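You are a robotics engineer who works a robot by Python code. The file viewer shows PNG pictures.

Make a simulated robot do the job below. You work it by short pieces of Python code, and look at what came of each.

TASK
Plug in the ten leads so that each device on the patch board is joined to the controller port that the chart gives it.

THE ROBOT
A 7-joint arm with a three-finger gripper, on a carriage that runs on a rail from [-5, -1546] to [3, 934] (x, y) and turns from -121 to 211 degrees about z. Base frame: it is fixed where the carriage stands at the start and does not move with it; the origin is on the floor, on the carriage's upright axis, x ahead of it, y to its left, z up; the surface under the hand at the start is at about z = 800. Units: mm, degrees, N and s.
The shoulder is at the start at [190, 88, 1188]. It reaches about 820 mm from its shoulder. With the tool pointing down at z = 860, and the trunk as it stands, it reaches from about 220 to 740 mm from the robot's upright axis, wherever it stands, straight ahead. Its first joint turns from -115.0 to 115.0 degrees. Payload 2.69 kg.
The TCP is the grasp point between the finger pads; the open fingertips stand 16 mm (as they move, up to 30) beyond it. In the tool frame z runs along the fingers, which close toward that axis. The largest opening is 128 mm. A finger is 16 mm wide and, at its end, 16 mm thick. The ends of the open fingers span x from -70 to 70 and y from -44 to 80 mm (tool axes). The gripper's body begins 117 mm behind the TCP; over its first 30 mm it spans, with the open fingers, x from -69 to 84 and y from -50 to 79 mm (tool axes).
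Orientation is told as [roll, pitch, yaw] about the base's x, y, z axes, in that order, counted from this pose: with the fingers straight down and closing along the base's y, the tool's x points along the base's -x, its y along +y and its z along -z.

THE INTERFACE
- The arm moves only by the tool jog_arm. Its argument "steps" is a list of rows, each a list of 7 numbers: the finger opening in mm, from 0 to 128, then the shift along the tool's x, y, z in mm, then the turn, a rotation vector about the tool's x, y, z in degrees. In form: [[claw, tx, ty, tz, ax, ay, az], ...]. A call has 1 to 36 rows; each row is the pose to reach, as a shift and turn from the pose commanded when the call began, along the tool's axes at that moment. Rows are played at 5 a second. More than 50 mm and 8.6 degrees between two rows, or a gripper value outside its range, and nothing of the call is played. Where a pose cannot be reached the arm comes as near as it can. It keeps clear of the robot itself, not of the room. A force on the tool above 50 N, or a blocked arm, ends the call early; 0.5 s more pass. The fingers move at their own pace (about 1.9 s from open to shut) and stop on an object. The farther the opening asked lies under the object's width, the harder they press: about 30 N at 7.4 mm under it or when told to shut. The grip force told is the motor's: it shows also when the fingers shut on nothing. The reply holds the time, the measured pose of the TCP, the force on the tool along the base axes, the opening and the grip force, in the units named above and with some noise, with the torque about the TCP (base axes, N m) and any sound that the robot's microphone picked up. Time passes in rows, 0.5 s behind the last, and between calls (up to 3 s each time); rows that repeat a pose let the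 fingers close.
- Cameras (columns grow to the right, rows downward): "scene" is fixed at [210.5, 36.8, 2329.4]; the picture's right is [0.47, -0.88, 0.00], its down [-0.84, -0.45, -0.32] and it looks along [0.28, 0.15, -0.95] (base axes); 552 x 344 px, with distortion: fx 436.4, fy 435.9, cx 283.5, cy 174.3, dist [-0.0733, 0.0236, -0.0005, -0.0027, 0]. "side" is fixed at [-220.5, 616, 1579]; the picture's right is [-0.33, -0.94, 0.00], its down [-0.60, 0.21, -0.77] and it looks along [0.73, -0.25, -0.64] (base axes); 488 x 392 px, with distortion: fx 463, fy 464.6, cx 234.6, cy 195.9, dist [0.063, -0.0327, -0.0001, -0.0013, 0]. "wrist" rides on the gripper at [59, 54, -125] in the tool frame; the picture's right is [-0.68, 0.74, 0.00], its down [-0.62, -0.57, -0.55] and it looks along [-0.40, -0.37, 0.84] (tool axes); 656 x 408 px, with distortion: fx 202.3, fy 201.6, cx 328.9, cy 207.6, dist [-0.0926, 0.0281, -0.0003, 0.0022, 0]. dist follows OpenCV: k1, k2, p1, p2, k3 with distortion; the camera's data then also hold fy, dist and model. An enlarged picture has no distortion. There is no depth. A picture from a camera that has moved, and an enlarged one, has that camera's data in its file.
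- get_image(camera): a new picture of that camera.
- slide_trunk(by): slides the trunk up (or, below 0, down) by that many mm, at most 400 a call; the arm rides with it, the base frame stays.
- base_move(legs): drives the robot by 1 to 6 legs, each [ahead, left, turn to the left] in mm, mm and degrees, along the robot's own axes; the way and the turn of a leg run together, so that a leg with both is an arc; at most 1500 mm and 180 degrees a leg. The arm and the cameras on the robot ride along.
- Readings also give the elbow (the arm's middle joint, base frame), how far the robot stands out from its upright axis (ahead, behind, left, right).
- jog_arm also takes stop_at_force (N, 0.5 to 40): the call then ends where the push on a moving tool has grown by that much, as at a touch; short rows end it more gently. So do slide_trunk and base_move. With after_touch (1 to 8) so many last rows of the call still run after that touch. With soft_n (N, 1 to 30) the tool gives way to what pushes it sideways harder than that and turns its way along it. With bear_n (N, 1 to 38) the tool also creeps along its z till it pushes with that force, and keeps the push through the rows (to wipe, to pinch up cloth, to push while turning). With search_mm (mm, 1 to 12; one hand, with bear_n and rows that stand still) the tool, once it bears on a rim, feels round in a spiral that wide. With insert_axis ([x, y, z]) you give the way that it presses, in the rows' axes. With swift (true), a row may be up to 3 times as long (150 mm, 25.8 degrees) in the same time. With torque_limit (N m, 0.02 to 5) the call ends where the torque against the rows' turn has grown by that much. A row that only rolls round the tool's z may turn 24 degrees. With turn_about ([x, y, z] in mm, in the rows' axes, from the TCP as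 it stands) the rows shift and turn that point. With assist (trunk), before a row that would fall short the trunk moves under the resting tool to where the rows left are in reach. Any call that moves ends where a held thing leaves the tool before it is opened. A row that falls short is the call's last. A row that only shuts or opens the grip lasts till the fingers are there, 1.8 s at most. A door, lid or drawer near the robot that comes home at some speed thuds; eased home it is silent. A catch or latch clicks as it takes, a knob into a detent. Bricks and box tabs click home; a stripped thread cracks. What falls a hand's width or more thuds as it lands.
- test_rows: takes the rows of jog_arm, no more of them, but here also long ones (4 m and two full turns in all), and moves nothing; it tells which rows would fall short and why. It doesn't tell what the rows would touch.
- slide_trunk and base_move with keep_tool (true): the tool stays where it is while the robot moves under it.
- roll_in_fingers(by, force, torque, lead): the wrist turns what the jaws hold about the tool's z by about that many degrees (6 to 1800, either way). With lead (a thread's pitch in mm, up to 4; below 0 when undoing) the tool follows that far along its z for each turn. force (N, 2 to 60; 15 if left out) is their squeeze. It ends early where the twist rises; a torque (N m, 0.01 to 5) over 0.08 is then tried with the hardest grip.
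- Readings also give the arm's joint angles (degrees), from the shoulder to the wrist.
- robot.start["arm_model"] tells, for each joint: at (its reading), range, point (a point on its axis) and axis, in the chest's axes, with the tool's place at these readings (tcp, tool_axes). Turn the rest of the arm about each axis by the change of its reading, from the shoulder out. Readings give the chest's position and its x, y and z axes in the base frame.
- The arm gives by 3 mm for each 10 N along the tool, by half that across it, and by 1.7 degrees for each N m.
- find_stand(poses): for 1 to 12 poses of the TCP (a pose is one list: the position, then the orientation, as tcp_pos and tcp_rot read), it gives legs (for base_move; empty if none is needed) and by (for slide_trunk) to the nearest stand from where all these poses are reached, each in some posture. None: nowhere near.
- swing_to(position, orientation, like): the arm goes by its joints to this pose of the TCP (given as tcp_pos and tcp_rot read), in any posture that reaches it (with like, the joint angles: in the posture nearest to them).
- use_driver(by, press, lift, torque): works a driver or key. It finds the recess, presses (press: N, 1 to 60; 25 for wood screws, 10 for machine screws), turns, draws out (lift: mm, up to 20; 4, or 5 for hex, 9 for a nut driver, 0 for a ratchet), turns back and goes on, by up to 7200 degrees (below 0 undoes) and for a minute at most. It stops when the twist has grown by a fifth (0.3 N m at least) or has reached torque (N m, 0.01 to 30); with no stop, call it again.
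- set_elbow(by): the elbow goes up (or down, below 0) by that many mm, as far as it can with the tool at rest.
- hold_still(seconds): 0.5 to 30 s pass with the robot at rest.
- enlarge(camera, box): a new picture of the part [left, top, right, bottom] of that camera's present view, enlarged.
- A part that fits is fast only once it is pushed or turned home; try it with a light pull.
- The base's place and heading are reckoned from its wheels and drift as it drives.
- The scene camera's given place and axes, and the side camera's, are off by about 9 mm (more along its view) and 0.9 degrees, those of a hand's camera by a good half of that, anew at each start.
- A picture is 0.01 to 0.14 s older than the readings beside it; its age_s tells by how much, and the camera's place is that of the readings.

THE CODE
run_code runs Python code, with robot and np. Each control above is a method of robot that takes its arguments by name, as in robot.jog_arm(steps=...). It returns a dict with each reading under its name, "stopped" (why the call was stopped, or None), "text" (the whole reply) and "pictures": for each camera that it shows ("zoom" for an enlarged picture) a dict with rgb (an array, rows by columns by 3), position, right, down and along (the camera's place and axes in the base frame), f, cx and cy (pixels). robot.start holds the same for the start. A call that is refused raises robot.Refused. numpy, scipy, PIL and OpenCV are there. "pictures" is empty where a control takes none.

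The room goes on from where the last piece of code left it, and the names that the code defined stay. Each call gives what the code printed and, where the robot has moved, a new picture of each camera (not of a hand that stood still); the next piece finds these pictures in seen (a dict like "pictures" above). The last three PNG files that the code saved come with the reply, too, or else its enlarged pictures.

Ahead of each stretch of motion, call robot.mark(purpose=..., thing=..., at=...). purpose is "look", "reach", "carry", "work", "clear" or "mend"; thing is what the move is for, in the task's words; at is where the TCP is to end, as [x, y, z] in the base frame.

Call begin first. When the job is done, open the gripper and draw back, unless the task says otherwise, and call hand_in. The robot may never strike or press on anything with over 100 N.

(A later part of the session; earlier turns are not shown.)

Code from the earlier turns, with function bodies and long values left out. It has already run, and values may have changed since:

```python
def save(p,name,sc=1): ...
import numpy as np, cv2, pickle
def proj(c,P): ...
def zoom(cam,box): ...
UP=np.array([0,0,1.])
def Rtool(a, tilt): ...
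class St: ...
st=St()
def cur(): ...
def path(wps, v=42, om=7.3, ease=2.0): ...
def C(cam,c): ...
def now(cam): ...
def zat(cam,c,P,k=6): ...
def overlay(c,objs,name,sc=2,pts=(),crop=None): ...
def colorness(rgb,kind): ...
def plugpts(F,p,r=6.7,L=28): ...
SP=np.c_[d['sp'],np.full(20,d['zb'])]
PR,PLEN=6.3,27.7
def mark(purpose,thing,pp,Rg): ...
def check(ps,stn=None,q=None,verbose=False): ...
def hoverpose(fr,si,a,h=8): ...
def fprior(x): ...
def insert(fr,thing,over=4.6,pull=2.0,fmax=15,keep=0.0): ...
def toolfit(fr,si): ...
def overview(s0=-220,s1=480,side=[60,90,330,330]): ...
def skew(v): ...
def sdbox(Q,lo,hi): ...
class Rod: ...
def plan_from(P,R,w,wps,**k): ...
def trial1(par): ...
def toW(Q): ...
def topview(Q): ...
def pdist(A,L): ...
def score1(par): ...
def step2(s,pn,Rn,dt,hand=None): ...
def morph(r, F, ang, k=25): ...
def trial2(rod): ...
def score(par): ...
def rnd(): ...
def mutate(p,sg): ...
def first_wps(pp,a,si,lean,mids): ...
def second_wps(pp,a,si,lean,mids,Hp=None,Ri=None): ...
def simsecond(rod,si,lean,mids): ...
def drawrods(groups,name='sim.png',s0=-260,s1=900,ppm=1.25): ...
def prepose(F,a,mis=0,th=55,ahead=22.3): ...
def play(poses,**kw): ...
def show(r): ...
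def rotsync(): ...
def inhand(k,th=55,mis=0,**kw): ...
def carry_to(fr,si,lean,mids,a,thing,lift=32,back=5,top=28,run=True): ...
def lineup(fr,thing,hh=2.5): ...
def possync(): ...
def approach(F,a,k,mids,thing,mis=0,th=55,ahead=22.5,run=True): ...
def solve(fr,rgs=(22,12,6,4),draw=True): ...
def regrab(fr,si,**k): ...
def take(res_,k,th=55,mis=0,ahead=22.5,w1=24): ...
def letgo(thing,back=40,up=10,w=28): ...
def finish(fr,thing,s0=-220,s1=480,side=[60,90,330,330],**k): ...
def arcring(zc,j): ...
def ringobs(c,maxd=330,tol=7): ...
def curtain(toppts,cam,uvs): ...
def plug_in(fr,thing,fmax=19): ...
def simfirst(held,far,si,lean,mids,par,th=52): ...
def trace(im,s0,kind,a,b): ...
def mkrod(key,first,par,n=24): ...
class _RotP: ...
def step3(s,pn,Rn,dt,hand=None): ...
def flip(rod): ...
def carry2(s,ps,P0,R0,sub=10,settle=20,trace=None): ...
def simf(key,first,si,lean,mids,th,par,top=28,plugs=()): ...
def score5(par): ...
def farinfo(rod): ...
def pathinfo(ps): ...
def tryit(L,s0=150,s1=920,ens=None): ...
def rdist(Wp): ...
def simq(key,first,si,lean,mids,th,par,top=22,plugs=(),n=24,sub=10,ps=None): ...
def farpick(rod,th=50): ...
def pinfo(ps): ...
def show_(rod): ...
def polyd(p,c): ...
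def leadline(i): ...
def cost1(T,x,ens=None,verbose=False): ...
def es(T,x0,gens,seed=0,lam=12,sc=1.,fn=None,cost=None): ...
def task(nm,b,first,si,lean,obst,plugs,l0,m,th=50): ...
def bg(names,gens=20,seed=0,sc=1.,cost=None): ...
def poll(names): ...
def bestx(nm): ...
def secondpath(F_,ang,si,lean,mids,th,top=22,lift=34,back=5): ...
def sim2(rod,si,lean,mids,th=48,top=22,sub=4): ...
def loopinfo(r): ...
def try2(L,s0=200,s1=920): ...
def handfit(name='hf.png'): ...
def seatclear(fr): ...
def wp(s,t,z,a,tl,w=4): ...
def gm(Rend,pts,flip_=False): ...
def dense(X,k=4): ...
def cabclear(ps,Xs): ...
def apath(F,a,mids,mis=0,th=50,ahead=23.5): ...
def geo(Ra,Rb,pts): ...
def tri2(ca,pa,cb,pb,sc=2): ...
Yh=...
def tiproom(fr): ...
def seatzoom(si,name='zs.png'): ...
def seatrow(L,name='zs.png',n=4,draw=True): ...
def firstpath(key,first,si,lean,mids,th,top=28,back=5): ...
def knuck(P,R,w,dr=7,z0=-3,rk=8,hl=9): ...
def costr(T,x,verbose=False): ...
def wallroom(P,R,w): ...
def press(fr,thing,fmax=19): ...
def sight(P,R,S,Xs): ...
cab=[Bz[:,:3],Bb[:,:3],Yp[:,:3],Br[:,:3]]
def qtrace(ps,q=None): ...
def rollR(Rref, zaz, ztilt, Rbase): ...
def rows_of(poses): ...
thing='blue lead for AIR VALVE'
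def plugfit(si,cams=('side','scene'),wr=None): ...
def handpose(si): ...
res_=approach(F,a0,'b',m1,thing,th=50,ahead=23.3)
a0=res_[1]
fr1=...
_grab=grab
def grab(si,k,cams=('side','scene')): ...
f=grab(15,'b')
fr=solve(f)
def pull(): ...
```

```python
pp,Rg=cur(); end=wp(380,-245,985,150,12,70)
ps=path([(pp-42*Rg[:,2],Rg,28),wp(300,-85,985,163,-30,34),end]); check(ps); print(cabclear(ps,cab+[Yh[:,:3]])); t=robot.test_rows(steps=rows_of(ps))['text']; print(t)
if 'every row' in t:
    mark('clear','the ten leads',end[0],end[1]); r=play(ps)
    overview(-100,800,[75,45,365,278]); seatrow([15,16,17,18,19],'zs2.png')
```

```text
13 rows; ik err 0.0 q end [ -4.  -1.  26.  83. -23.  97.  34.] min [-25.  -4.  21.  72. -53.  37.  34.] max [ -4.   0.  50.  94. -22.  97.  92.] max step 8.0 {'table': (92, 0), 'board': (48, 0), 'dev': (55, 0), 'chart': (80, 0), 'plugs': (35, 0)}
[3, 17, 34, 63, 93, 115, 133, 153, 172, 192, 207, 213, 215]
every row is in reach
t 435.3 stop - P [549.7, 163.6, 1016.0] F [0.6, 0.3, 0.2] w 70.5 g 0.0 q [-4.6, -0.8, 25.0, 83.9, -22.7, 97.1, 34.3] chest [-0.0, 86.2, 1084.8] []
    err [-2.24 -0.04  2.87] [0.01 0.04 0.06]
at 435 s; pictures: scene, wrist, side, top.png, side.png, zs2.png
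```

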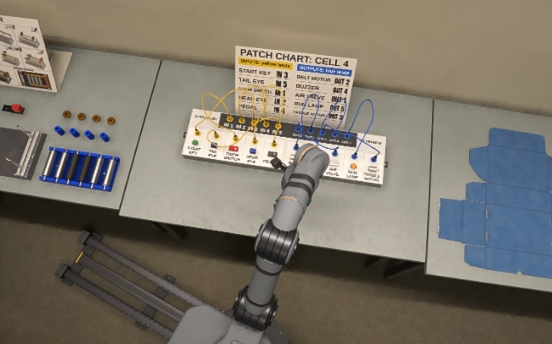

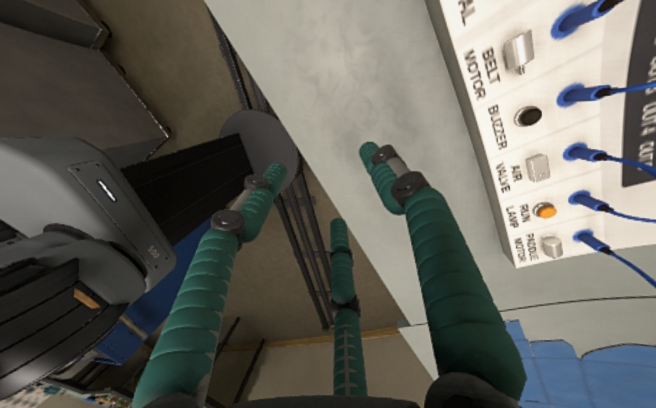

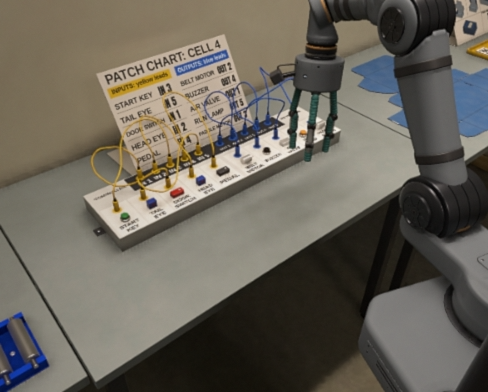

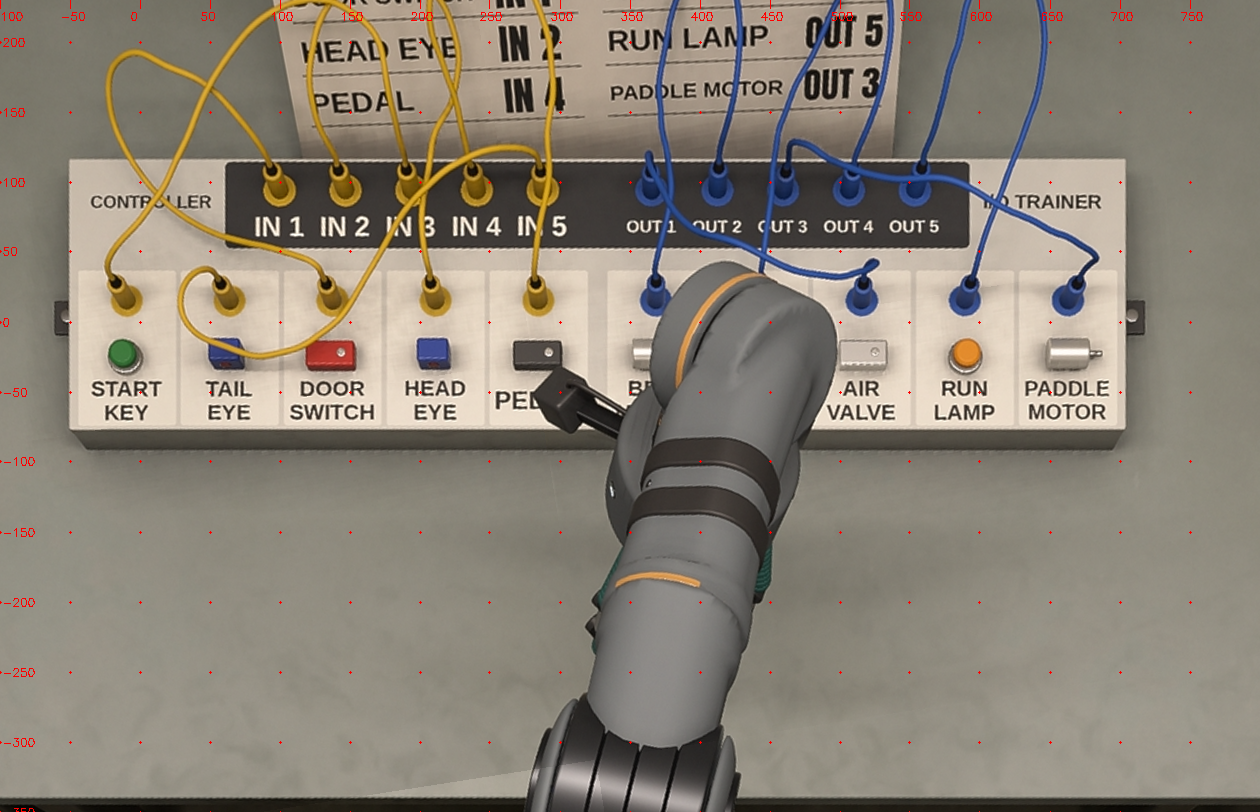

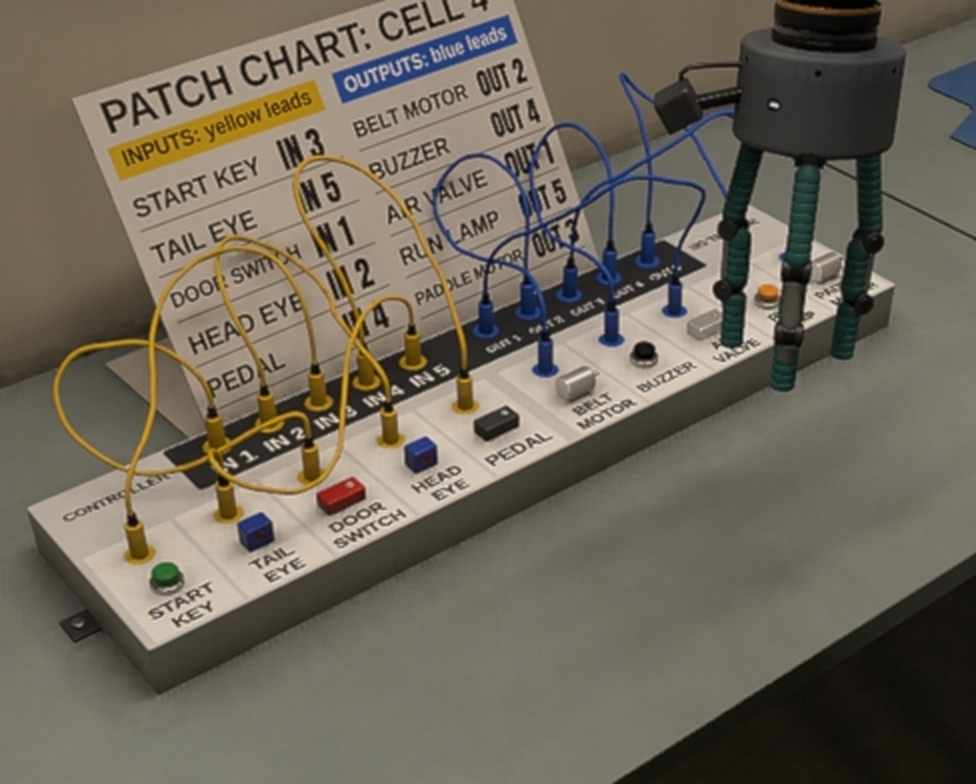

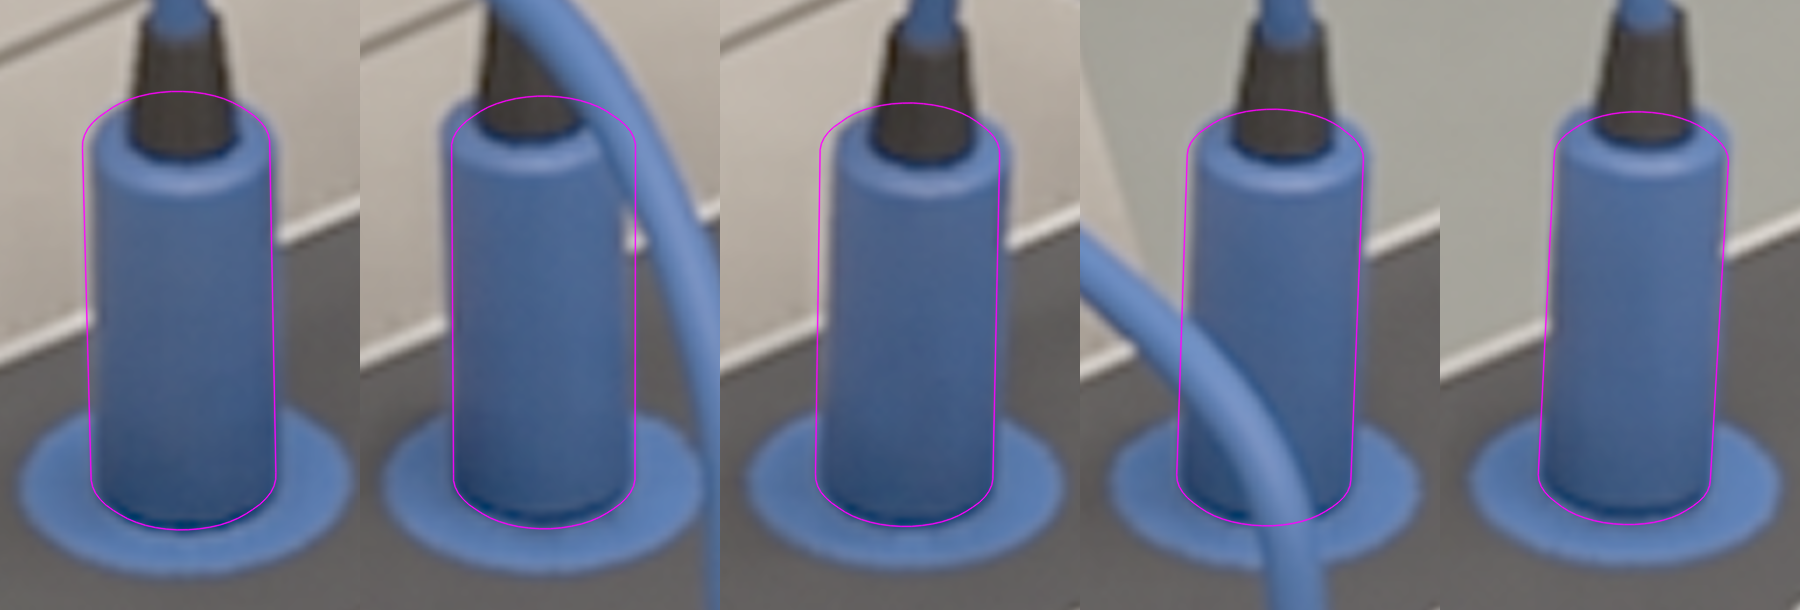

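```python
def seatrows(LL,name):
    rows=[]
    for L in LL:
        ims=[]
        for si in L:
            z=zat('side',now('side'),SP[si]+[0,0,10],k=6); z['rgb']=(255*(z['rgb']/255)**.6).astype(np.uint8); c=C('side',z); u=(proj(c,SP[si])[0]*4).astype(int)
            im=overlay(c,[plugpts(SP[si],-UP,PR,PLEN)],None,sc=4); ims.append(np.pad(im,((400,400),(400,400),(0,0)))[u[1]+400-310:u[1]+400+90,u[0]+400-150:u[0]+400+150])
        rows.append(np.hstack(ims))
    save(np.vstack(rows),name)
seatrows([[10,11,12,13,14],[0,1,2,3,4],[5,6,7,8,9]],'seats.png')
save(zoom('scene',[180,38,400,175]),'final.png',3)
save(zoom('wrist',[500,0,656,280]),'w.png',2)
```

```text
at 435 s; pictures: seats.png, final.png, w.png
```

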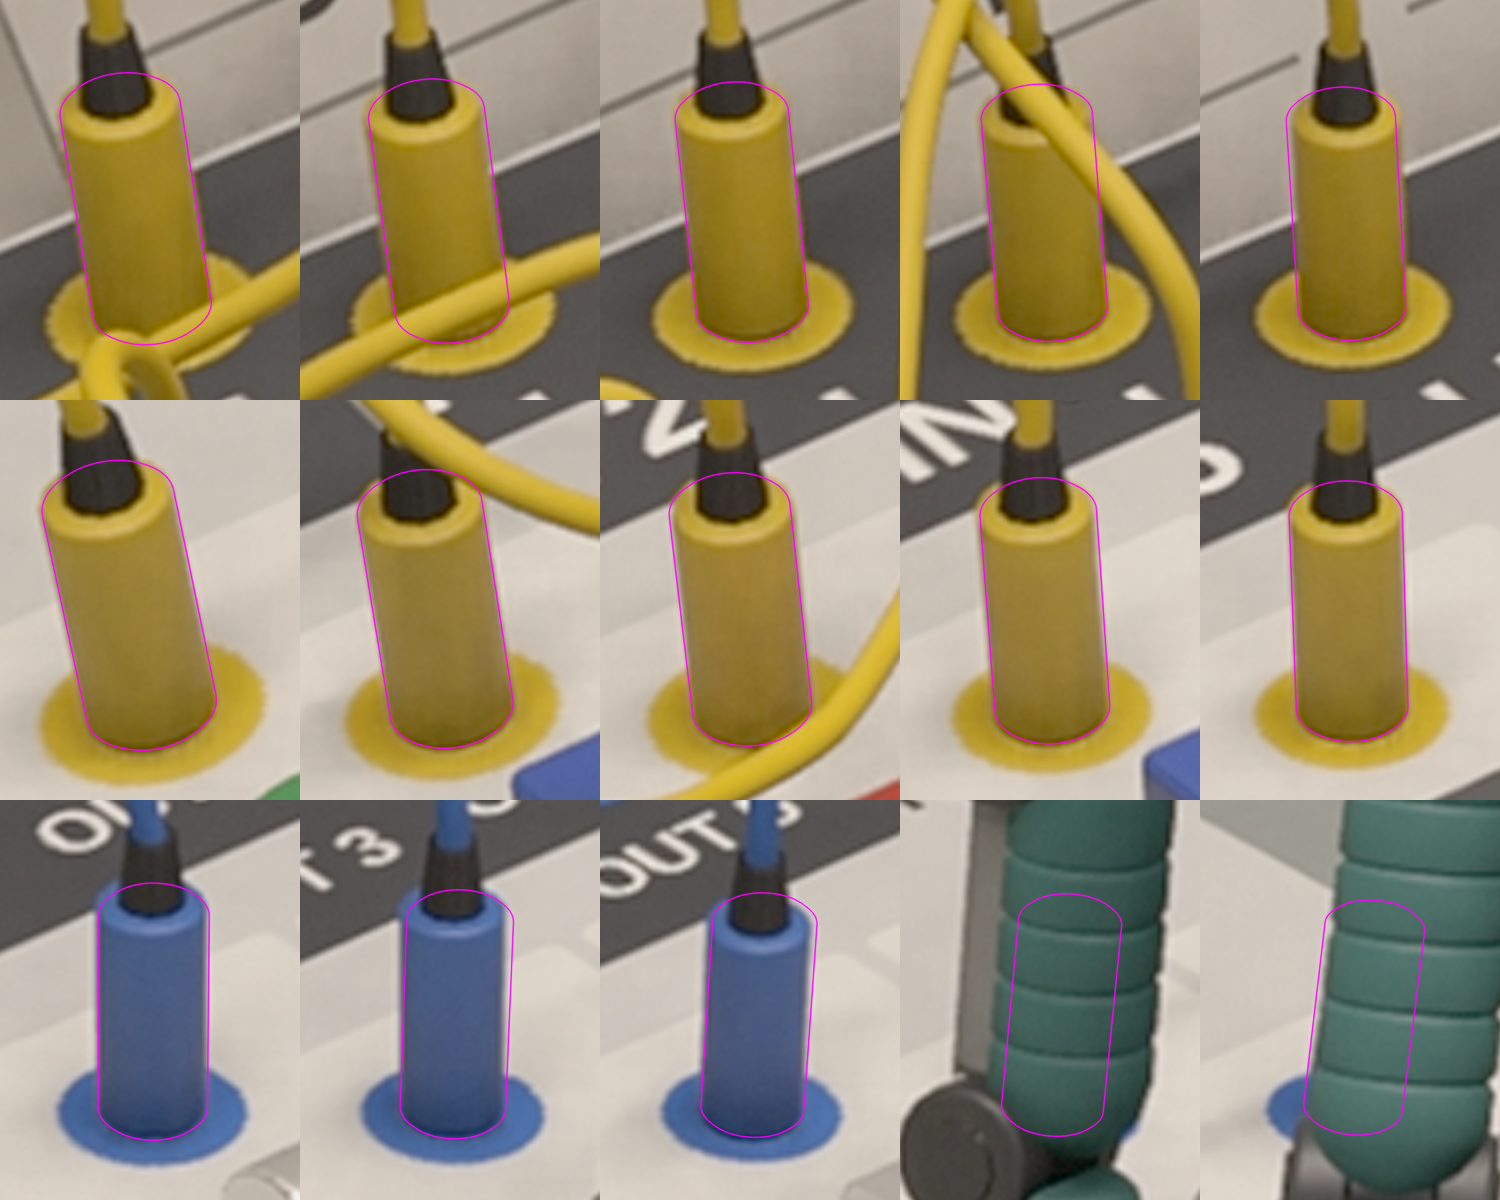

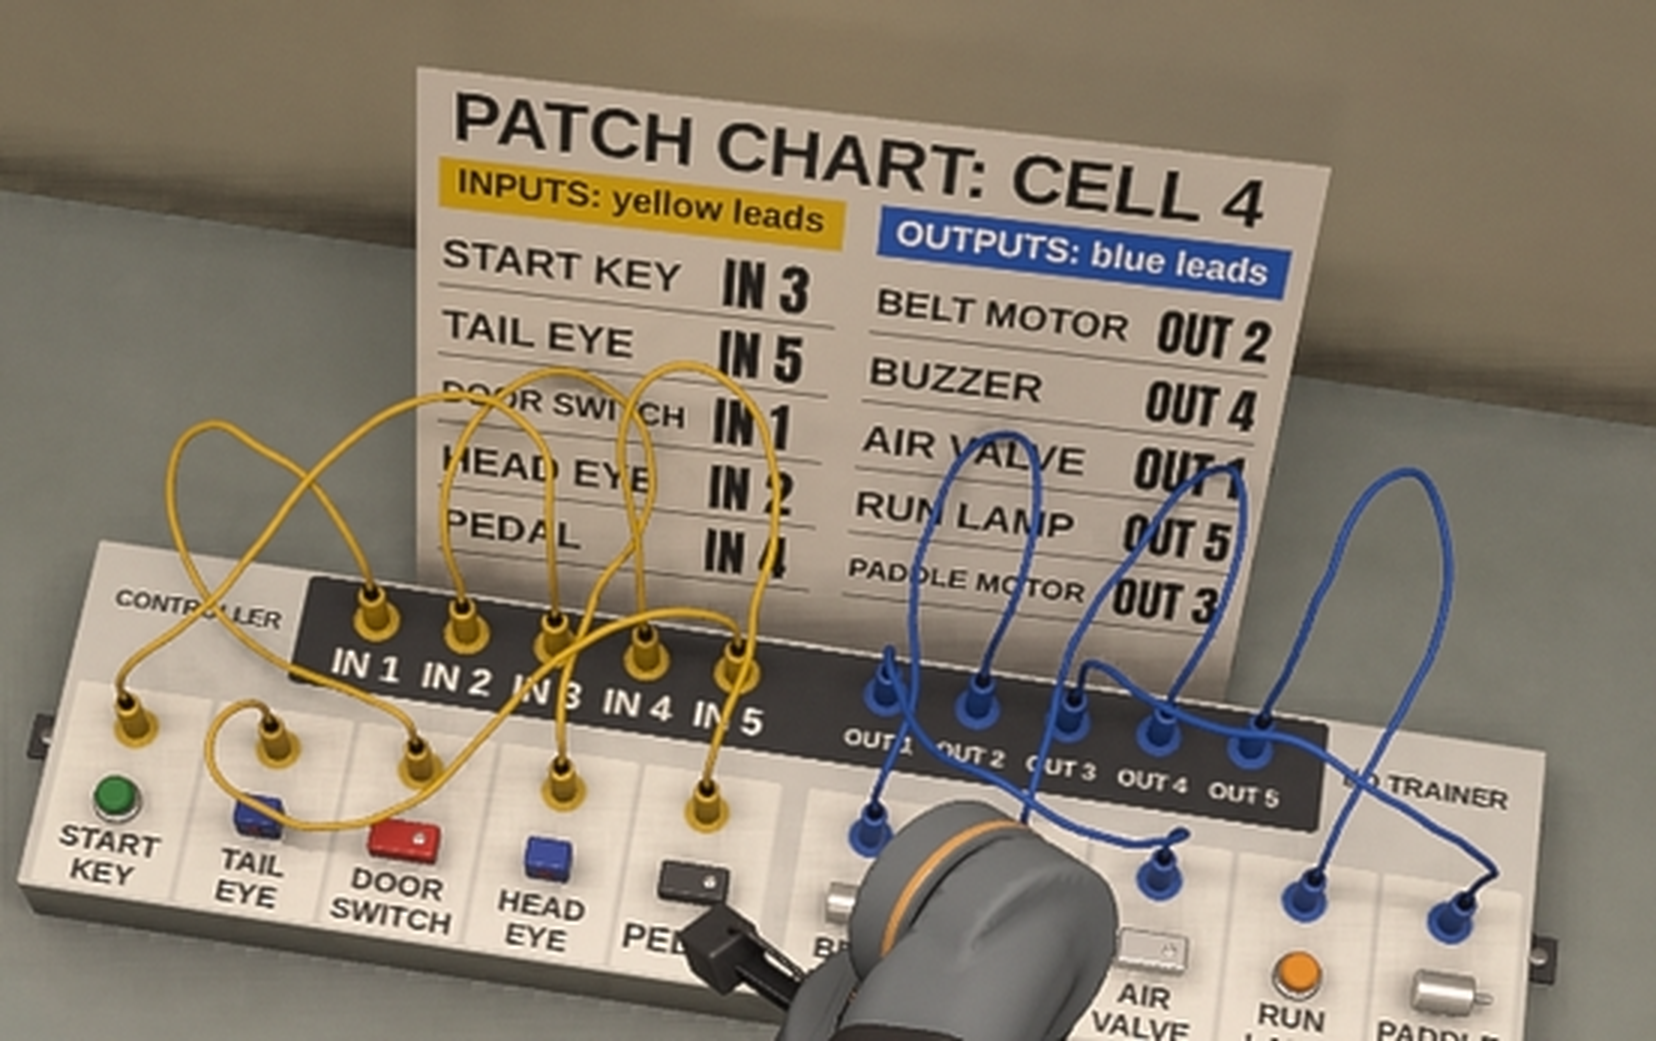

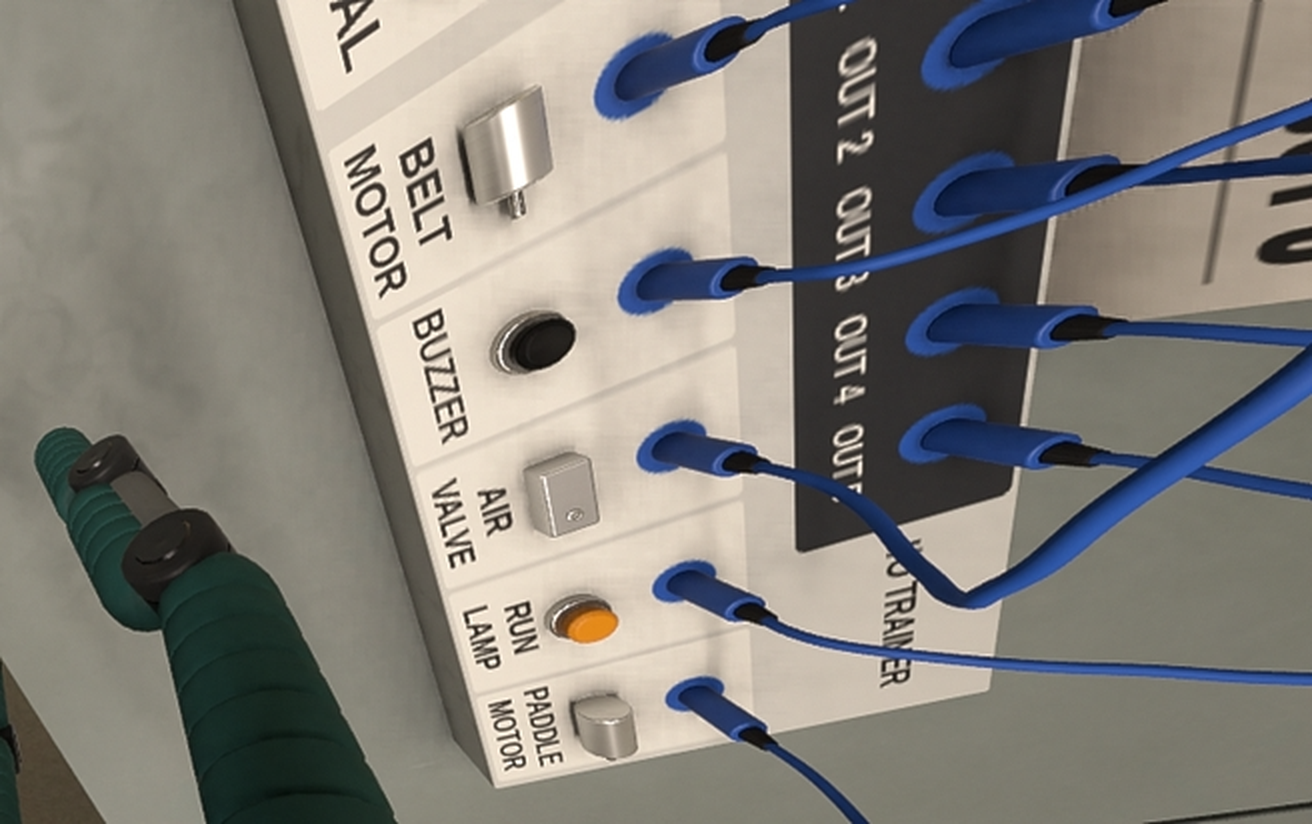

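Request:
hand_in()

```text
Handed in.
```

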